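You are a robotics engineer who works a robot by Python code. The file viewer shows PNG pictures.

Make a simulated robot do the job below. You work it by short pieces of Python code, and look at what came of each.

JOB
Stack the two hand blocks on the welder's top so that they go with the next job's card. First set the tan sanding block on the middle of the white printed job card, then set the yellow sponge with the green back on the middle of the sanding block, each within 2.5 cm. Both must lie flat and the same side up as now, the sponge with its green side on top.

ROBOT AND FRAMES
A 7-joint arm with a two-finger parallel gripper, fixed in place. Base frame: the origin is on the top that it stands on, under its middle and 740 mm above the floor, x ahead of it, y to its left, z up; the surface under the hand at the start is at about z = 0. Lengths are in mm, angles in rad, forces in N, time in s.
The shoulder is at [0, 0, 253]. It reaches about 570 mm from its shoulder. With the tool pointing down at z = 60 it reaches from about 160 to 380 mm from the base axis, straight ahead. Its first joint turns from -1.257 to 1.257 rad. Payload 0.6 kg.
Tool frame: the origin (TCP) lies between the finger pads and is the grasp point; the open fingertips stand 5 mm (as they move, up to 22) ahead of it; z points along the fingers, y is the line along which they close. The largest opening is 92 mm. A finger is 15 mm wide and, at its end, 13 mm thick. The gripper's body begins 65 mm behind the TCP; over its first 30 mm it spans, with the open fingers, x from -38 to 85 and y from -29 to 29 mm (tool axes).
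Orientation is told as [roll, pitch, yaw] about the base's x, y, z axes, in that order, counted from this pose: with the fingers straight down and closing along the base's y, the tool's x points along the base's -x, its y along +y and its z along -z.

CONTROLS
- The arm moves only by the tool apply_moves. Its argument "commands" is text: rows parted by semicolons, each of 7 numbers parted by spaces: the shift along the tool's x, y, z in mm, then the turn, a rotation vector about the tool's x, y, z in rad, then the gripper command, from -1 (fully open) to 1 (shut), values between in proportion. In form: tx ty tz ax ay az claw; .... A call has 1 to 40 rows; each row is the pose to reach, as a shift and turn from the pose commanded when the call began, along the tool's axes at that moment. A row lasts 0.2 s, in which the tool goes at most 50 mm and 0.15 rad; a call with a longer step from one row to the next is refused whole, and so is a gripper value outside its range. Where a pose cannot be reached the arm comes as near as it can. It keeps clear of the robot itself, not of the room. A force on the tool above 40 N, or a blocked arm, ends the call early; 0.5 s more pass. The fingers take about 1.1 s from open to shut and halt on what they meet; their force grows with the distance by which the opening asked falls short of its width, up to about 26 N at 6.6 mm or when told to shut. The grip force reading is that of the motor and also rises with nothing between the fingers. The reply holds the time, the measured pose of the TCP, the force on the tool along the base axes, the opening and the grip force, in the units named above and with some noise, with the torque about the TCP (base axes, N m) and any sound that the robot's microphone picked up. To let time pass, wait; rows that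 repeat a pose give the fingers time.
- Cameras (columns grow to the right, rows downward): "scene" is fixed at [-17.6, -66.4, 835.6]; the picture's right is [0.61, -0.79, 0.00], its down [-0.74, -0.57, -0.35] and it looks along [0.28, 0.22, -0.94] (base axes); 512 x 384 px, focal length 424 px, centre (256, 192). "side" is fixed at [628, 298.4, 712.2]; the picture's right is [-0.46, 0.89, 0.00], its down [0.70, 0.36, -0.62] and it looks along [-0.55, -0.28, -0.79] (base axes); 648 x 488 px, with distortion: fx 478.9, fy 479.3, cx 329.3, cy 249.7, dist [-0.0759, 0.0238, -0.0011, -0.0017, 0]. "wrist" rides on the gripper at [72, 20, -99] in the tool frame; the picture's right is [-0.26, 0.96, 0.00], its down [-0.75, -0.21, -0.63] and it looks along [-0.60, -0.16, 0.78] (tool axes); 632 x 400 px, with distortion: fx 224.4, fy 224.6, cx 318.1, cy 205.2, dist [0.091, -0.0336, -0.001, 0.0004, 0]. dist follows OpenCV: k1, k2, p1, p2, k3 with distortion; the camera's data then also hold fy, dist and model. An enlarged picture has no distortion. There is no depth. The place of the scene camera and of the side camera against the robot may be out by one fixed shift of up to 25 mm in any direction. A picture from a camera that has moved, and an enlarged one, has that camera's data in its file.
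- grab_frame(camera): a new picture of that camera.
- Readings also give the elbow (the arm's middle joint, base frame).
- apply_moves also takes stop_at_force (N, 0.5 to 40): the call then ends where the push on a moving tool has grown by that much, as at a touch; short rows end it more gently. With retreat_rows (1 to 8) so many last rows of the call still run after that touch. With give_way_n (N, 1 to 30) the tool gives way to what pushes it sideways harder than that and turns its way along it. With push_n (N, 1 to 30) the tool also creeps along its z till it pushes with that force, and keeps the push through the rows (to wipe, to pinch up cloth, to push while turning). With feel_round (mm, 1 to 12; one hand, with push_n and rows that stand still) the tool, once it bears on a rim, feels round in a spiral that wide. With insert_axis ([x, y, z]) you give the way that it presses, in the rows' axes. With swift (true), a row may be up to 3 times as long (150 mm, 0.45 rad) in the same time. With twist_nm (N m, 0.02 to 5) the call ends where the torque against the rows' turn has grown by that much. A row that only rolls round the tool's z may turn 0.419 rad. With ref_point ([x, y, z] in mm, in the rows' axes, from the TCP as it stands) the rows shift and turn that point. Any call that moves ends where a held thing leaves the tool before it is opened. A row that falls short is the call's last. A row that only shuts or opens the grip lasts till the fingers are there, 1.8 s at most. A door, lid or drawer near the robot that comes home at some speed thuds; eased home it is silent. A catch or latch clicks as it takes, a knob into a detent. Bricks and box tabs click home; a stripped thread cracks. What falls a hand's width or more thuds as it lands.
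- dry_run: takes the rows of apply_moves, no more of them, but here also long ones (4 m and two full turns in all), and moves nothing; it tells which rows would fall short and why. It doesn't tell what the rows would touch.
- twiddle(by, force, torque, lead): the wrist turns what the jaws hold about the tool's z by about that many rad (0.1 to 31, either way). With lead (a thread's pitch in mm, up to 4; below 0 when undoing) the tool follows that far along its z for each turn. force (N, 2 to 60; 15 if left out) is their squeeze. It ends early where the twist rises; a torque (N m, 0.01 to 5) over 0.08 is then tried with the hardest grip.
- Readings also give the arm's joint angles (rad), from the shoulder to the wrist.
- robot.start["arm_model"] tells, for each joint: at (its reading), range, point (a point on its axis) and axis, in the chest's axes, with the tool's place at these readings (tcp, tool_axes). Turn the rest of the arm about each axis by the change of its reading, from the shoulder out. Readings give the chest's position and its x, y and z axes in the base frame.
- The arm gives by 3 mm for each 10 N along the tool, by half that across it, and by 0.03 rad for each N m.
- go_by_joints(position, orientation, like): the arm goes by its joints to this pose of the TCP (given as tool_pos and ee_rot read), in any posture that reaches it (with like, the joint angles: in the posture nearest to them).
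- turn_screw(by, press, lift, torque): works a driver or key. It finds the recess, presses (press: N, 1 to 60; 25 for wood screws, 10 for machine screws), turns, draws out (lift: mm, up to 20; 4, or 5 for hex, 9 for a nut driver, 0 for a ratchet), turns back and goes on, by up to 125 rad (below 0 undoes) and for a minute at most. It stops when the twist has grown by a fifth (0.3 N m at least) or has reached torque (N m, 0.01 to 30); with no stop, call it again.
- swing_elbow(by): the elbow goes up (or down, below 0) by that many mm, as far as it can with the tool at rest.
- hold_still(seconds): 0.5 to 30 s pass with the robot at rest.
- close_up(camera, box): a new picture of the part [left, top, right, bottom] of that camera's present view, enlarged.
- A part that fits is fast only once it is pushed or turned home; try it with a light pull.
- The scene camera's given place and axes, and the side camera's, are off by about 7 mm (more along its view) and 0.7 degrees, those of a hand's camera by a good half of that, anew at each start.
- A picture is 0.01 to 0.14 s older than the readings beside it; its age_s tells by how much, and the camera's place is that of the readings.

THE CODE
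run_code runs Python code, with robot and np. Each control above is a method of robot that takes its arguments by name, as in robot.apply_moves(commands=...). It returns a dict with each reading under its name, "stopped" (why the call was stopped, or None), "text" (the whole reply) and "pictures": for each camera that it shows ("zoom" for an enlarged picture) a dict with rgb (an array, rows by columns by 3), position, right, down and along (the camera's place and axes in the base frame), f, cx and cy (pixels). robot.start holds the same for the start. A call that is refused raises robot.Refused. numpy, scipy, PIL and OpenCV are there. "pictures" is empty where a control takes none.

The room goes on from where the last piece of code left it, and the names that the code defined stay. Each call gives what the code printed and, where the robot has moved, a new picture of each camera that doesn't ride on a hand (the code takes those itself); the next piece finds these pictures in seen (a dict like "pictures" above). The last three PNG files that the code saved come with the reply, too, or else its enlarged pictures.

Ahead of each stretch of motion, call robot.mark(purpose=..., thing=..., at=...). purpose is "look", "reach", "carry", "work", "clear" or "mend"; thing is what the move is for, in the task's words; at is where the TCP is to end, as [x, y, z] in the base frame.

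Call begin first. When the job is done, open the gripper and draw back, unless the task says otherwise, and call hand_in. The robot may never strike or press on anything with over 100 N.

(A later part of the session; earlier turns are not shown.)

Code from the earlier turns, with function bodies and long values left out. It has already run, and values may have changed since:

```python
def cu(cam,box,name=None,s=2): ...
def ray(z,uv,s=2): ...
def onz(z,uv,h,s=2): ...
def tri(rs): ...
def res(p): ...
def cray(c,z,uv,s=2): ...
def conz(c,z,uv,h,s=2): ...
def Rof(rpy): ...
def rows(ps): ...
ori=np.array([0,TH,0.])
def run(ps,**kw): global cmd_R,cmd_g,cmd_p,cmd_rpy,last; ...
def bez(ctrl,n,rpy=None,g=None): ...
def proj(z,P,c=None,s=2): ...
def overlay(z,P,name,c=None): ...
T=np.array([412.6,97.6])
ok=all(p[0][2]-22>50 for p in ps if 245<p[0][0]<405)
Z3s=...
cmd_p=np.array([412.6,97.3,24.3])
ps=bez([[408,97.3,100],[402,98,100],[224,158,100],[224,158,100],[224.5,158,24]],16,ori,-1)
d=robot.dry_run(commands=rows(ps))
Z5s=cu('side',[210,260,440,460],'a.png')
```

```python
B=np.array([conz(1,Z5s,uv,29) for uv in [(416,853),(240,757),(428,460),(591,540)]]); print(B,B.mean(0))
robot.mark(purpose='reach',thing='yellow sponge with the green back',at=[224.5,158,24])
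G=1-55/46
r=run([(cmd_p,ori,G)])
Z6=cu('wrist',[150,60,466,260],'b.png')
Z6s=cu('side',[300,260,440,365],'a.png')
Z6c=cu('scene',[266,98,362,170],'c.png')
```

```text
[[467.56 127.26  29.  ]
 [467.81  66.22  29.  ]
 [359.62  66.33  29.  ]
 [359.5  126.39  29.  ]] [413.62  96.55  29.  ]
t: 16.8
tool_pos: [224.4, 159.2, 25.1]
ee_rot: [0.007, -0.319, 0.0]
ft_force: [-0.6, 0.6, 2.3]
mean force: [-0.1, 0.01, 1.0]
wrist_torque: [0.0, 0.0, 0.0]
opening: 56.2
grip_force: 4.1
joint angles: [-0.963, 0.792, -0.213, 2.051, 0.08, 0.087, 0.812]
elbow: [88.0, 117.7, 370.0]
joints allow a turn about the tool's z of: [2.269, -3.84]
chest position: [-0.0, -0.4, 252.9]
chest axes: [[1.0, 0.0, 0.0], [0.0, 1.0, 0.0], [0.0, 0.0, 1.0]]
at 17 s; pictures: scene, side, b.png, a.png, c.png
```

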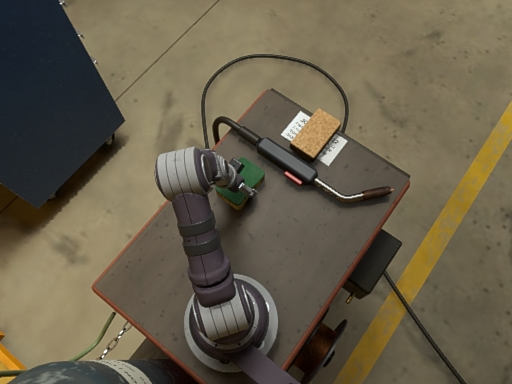

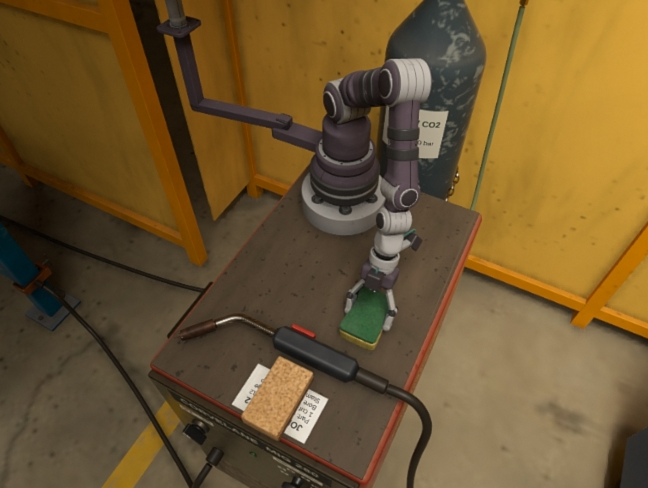

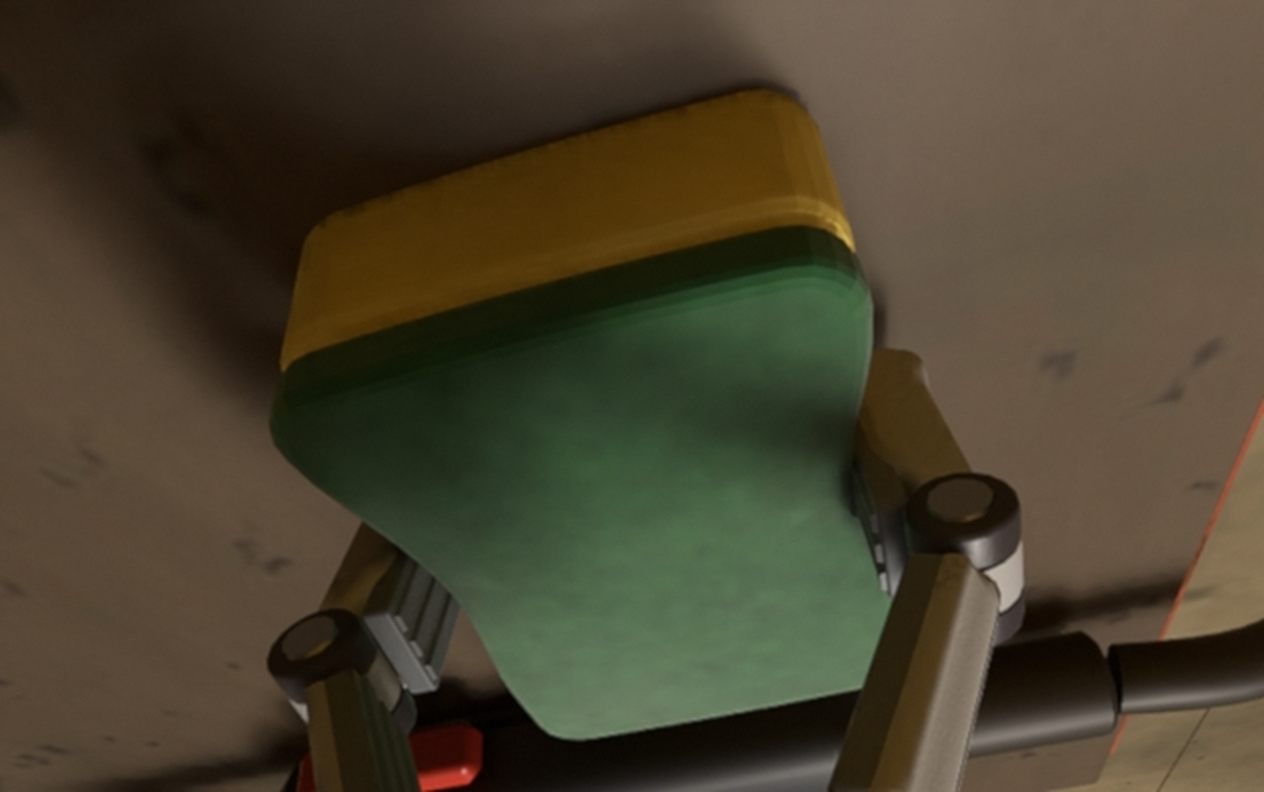

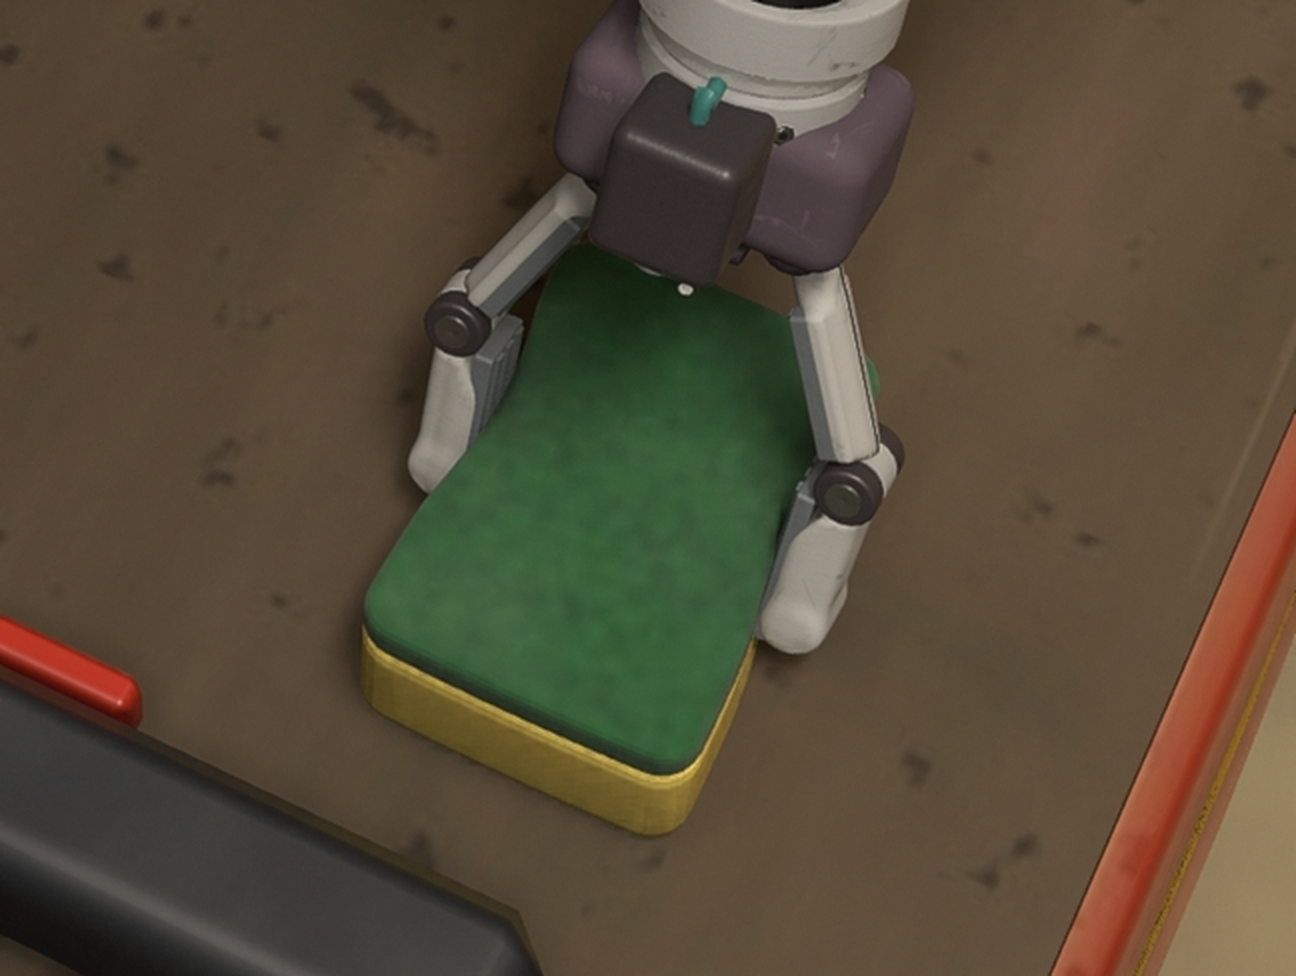

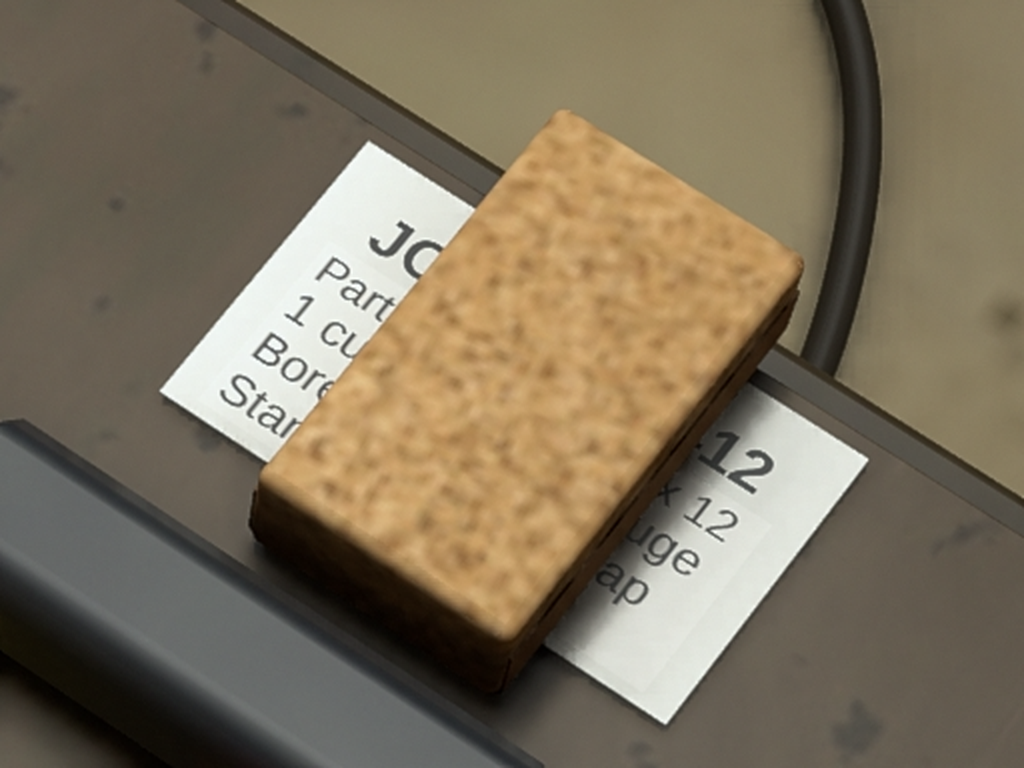

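```python
T=np.array([412.6,97.8])
ps=bez([[224.5,158,105],[228,157,105],[*T,112],[*T,108],[*T,62]],15)
print(np.array([p[0] for p in ps]))
d=robot.dry_run(commands=rows(ps)); print(d['text'])
ok=all(p[0][2]-25>50 for p in ps if 245<p[0][0]<400)
print(ok)
if ok and 'every row' in d['text']:
    robot.mark(purpose='carry',thing='yellow sponge with the green back',at=[412.6,97.8,54])
    r=run(ps)
    Z7s=cu('side',[210,330,370,460],'a.png')
    Z7=cu('wrist',[150,60,466,260],'b.png')
```

```text
[[224.5  158.    26.99]
 [224.59 157.97  35.84]
 [225.36 157.73  50.13]
 [229.73 156.34  68.64]
 [244.06 151.77  85.83]
 [266.92 144.46  95.96]
 [293.09 136.09 101.29]
 [320.24 127.4  103.81]
 [346.9  118.86 104.25]
 [371.75 110.9  102.55]
 [393.29 103.99  97.8 ]
 [408.2   99.21  87.31]
 [412.28  97.9   73.83]
 [412.6   97.8   64.99]
 [412.6   97.8   62.  ]]
every row is in reach
True
t: 20.3
tool_pos: [412.5, 96.5, 62.3]
ee_rot: [-0.002, -0.32, 0.002]
ft_force: [-0.5, 0.5, 0.6]
wrist_torque: [-0.01, 0.03, -0.02]
opening: 55.2
grip_force: 3.2
joint angles: [-0.335, 1.234, -0.243, 0.777, -0.201, 0.817, 0.457]
elbow: [176.5, 56.0, 293.1]
joints allow a turn about the tool's z of: [3.491, -4.014]
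chest position: [-0.0, -0.4, 252.9]
chest axes: [[1.0, 0.0, 0.0], [0.0, 1.0, 0.0], [0.0, 0.0, 1.0]]
at 20 s; pictures: scene, side, a.png, b.png
```

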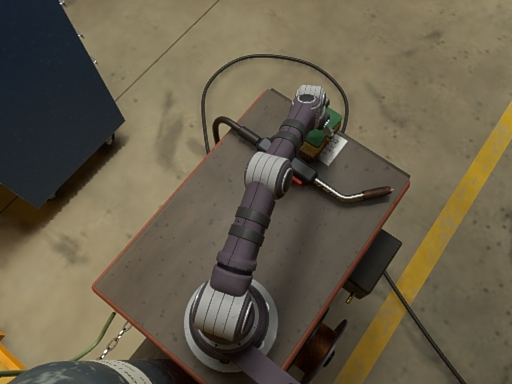

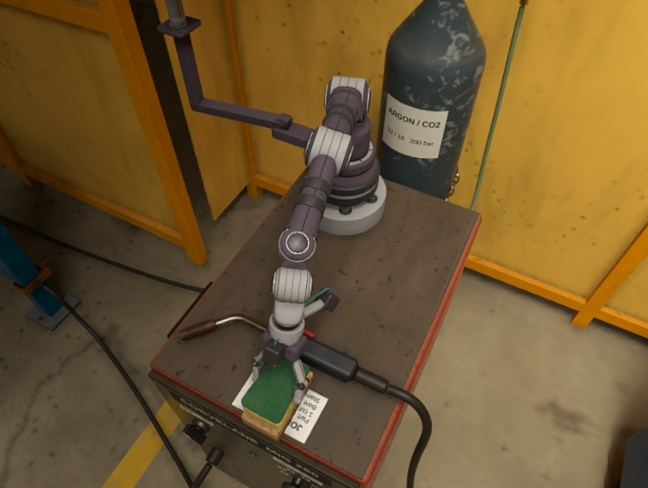

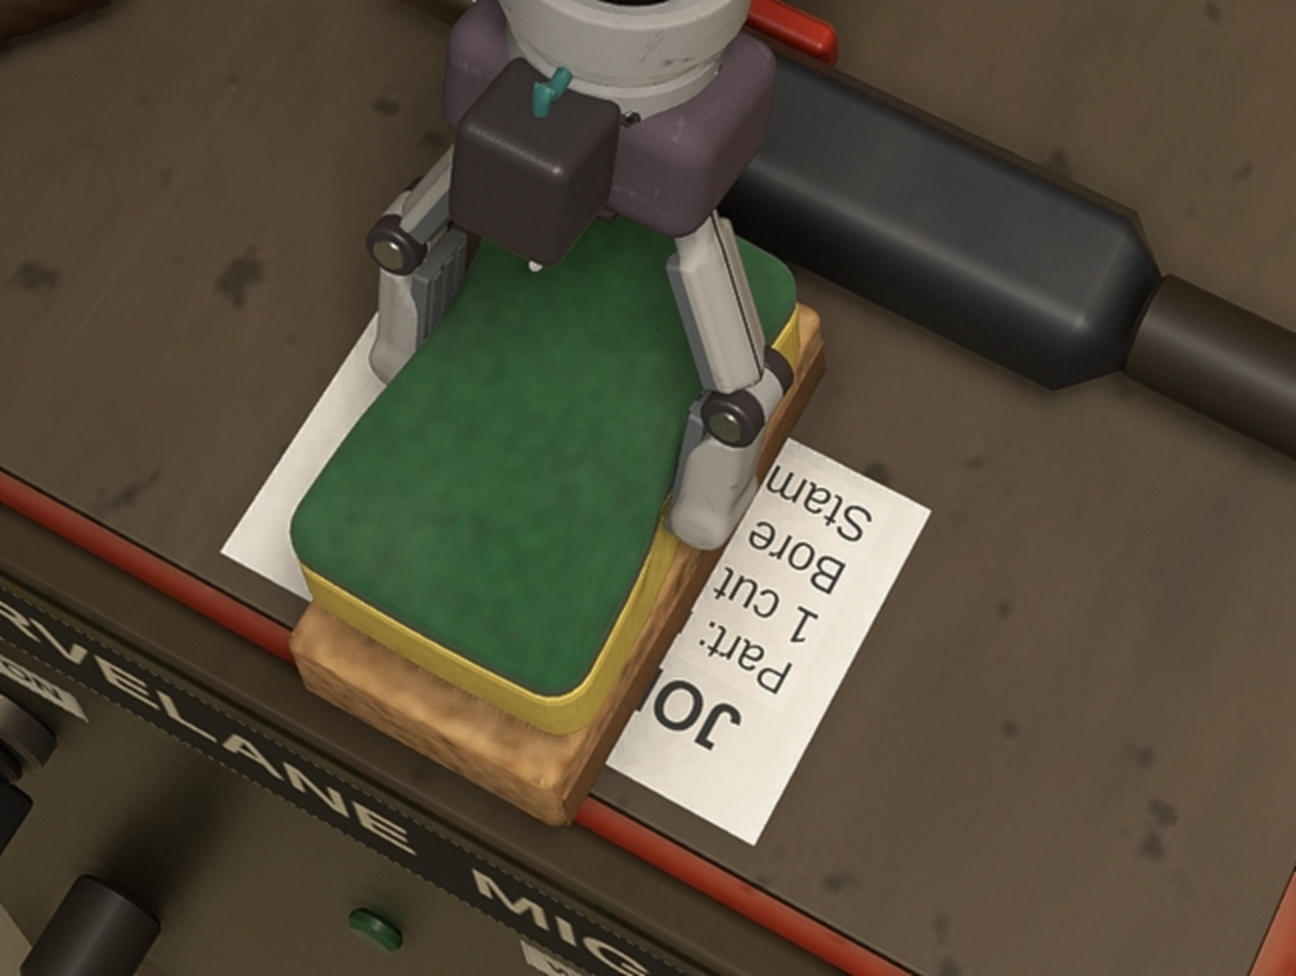

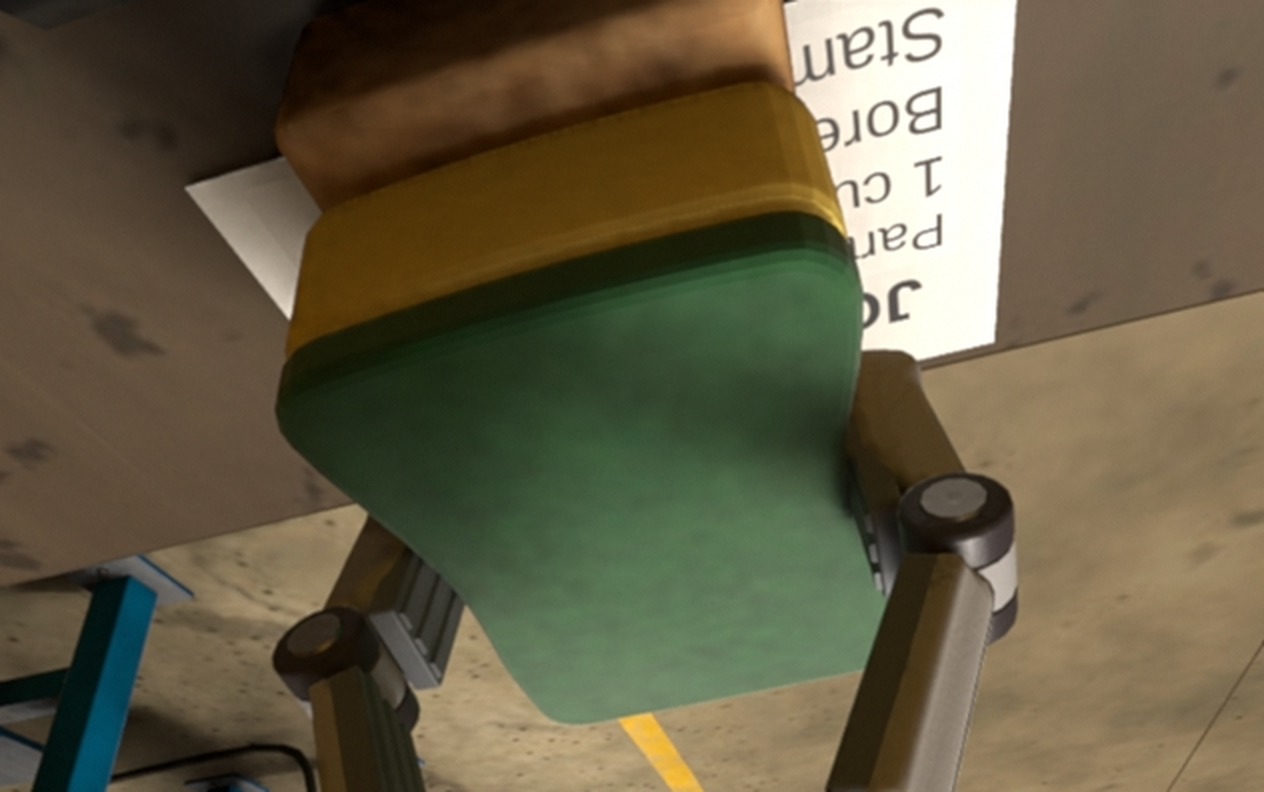

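```python
robot.mark(purpose='carry',thing='yellow sponge with the green back',at=[412.6,98.2,55])
r=run([([412.6,98.2,z],ori,G) for z in (59.5,57.5,56,55)],stop_at_force=3)
Z8s=cu('side',[210,330,370,460],'a.png')
Z8=cu('wrist',[150,30,466,230],'b.png')
```

```text
t: 21.8
tool_pos: [412.1, 98.2, 57.6]
ee_rot: [-0.002, -0.32, 0.002]
ft_force: [0.0, -0.6, 3.0]
wrist_torque: [-0.02, -0.02, 0.0]
opening: 55.6
grip_force: 3.8
joint angles: [-0.339, 1.244, -0.241, 0.778, -0.197, 0.806, 0.459]
elbow: [176.8, 54.8, 290.7]
joints allow a turn about the tool's z of: [3.491, -4.014]
chest position: [-0.0, -0.4, 252.9]
chest axes: [[1.0, 0.0, 0.0], [0.0, 1.0, 0.0], [0.0, 0.0, 1.0]]
stopped in row 4: the force on the tool changed by as much as was asked; the commanded pose now lies on the row's line, as far along as the tool got
at 22 s; pictures: scene, side, a.png, b.png
```

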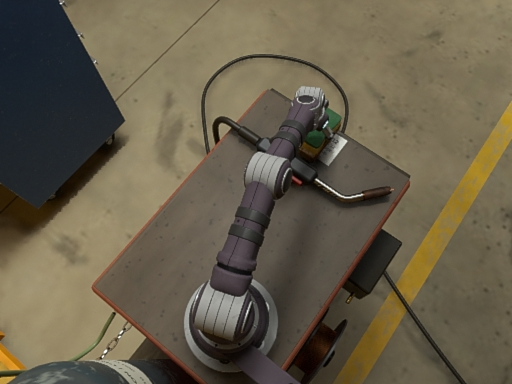

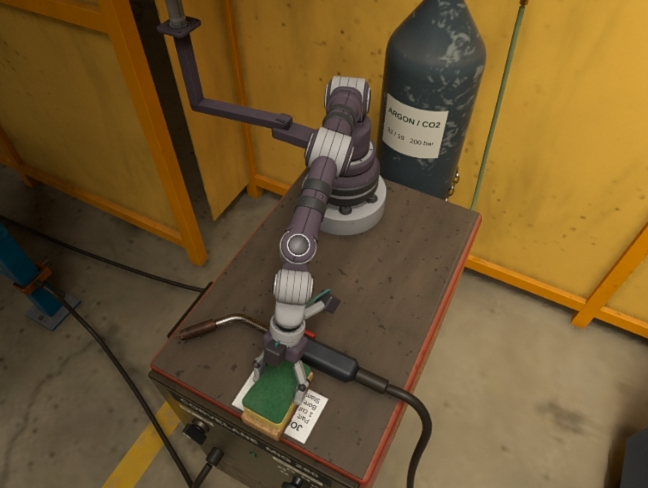

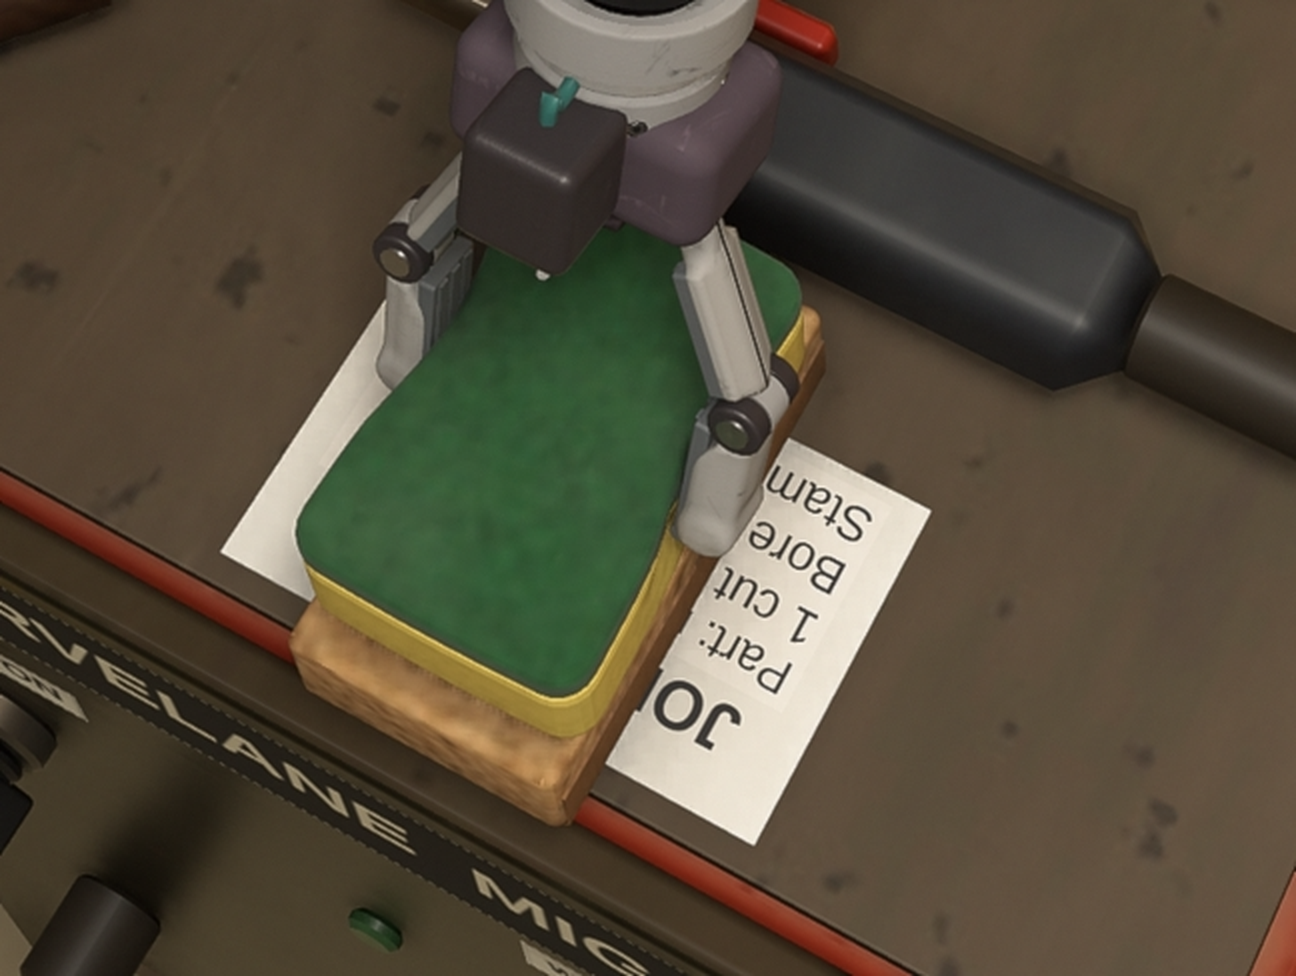

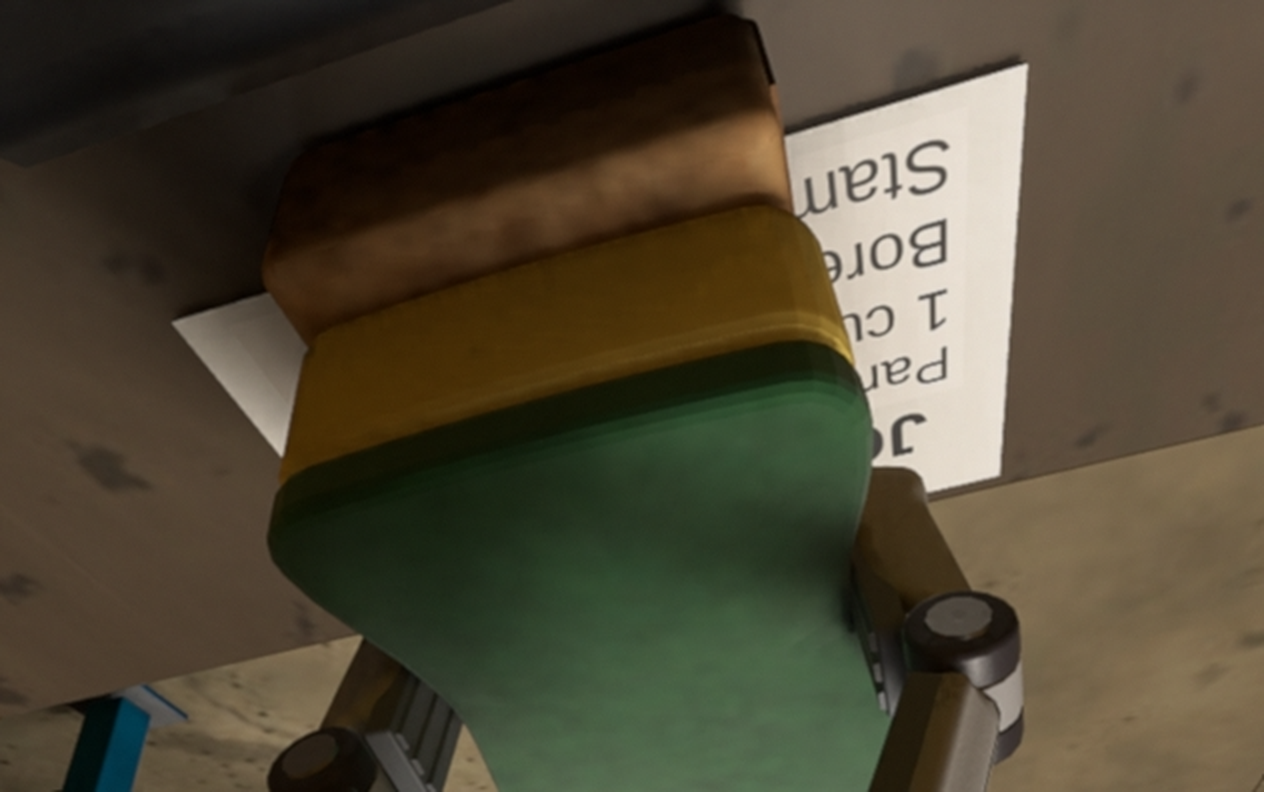

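```python
cmd_p=np.array([412.6,98.2,57.3])
ps=bez([[398,98.2,125],[340,98.2,165]],8,ori,-1)
d=robot.dry_run(commands=rows(ps)); print(d['text'])
if 'every row' in d['text']:
    robot.mark(purpose='clear',thing='yellow sponge with the green back',at=[340,98.2,165])
    r=run([(cmd_p,ori,-1)]+ps)
Z9s=cu('side',[210,330,370,460],'a.png')
Z9c=cu('scene',[266,92,366,172],'b.png')
Z9=cu('wrist',[220,90,420,216],'c.png')
```

```text
every row is in reach
t: 24.8
tool_pos: [337.9, 98.2, 165.3]
ee_rot: [0.0, -0.32, 0.002]
ft_force: [0.0, -0.2, -0.3]
wrist_torque: [0.01, 0.01, 0.0]
opening: 91.7
grip_force: 0.1
joint angles: [-0.572, 0.567, -0.367, 1.489, -0.148, 0.799, 0.412]
elbow: [106.3, 58.6, 400.1]
joints allow a turn about the tool's z of: [3.491, -4.189]
chest position: [-0.0, -0.4, 252.9]
chest axes: [[1.0, 0.0, 0.0], [0.0, 1.0, 0.0], [0.0, 0.0, 1.0]]
at 25 s; pictures: scene, side, a.png, b.png, c.png
```

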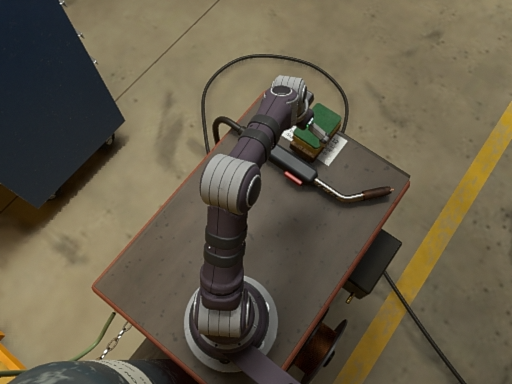

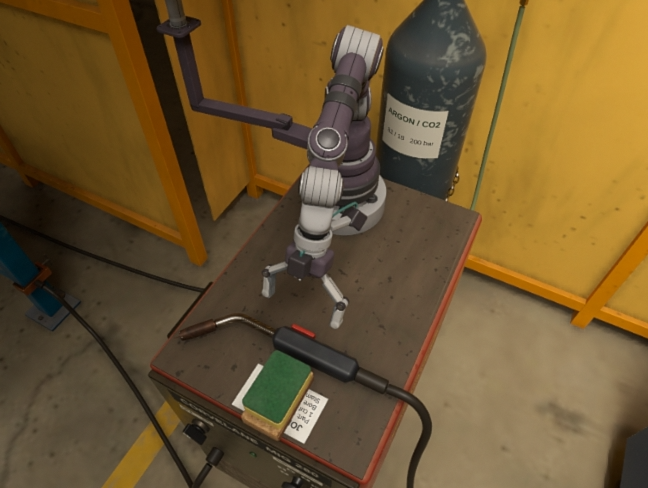

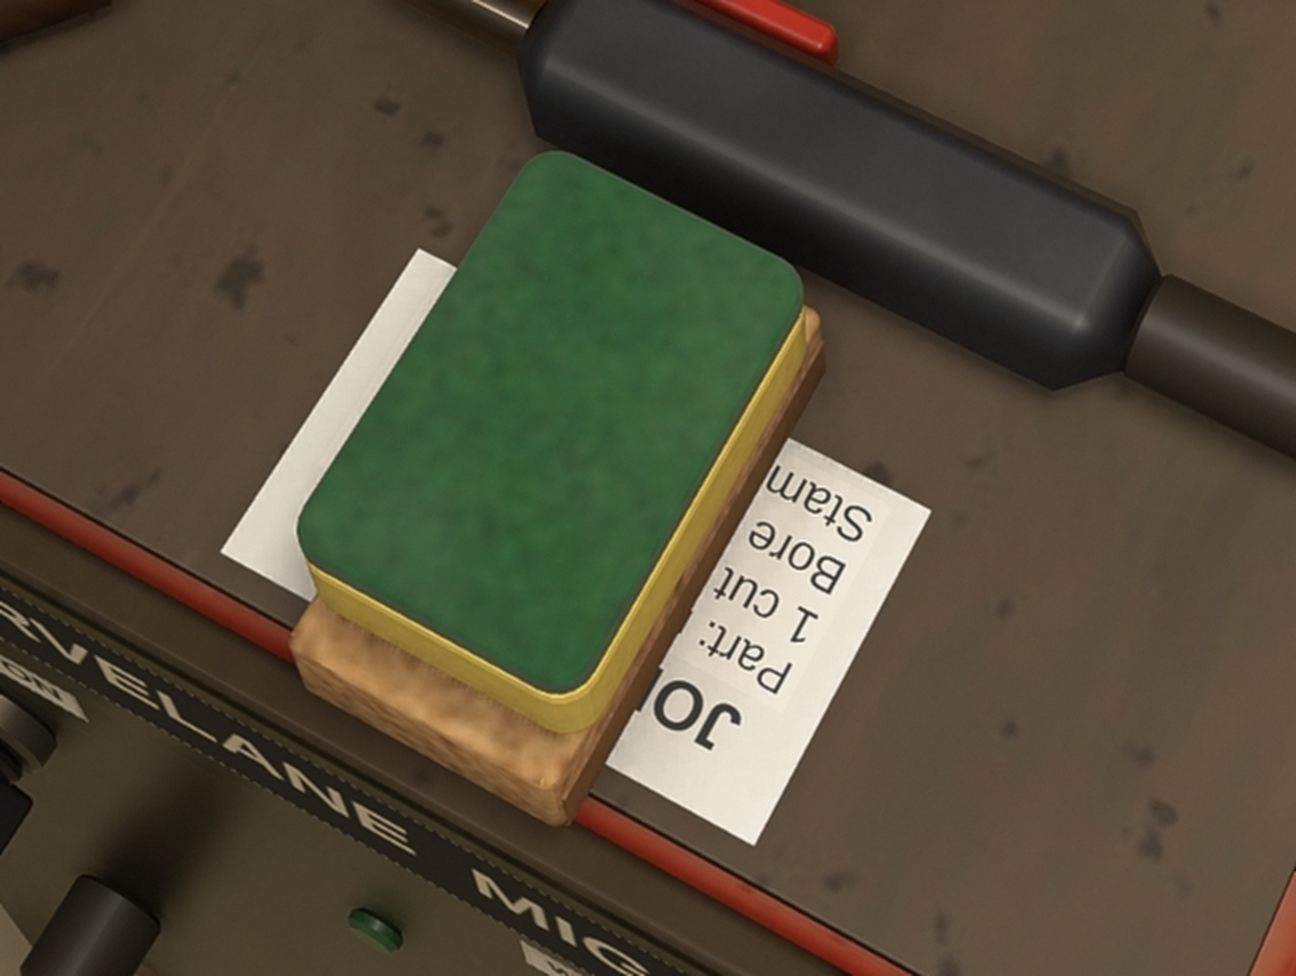

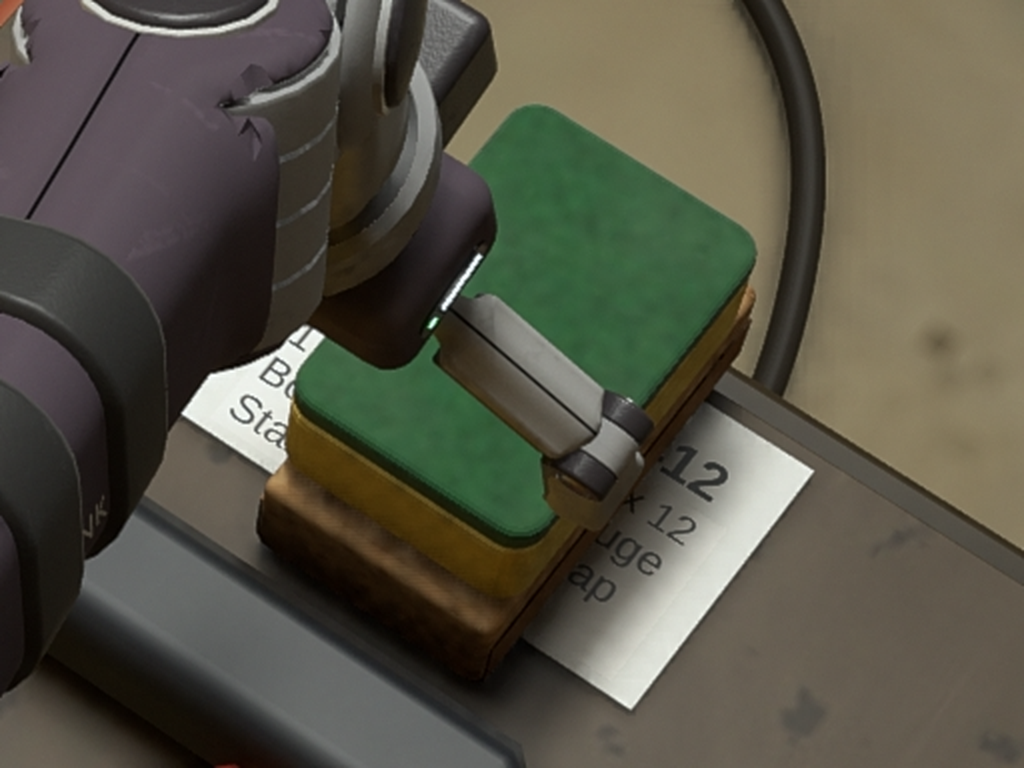

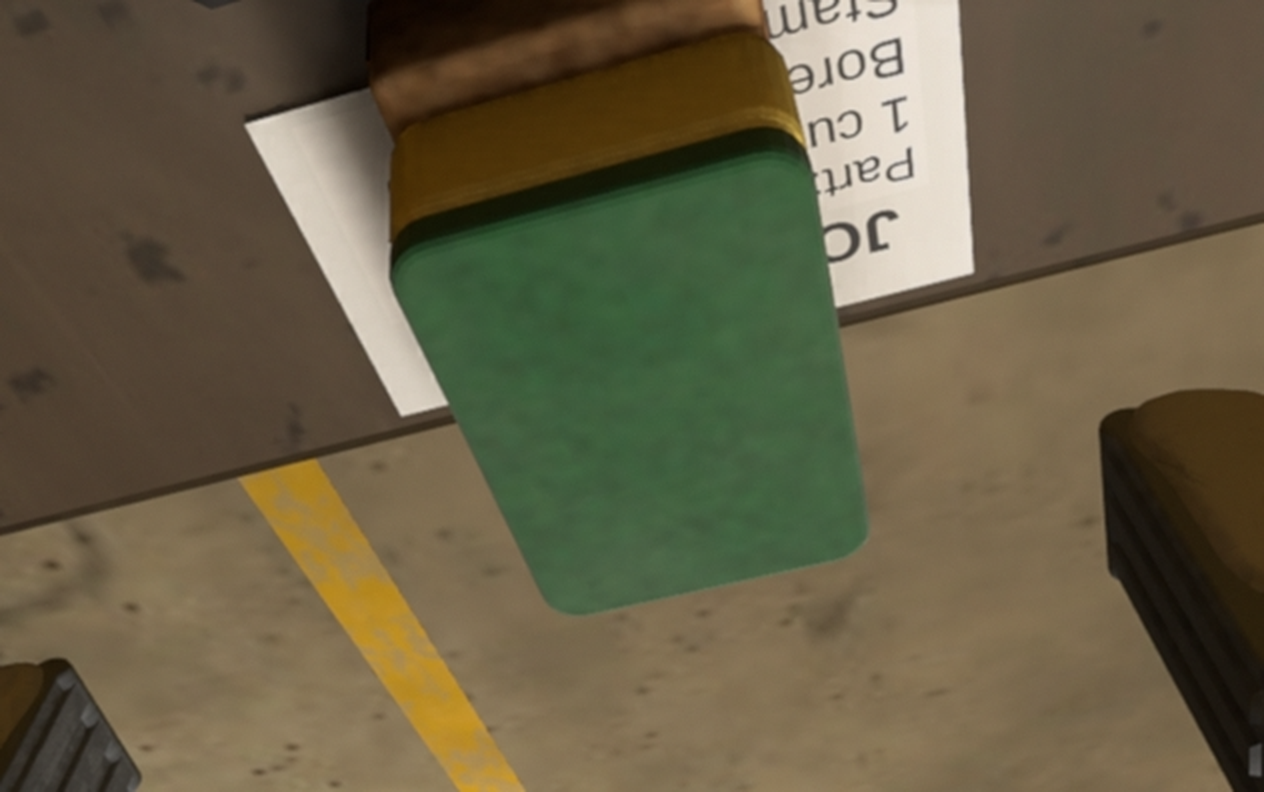

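```python
S=np.array([tri([cray(0,Z9c,a),cray(1,Z9s,b)])[0] for a,b in [((530,92),(570,700)),((768,243),(286,540)),((525,545),(547,140)),((280,392),(815,275))]])
print('sponge',S,S.mean(0))
C=np.array([conz(1,Z9s,uv,1) for uv in [(755,845),(220,551),(419,249),(931,511)]]); print('card',C.mean(0))
Bk=np.array([conz(1,Z9s,uv,29) for uv in [(286,645),(822,314)]]); print('block',Bk.mean(0))
print('torch',conz(1,Z9s,(1055,390),6),conz(1,Z9s,(537,134),6))
```

```text
sponge [[459.5  128.51  60.84]
 [458.65  65.33  61.41]
 [365.21  66.23  62.46]
 [364.97 128.85  60.6 ]] [412.08  97.23  61.33]
card [414.28  97.65   1.  ]
block [413.8   96.39  29.  ]
torch [343.24 173.03   6.  ] [342.76  44.69   6.  ]
at 25 s; pictures: none, as the robot has not moved
```

Request:
hand_in()

```text
Handed in.
```

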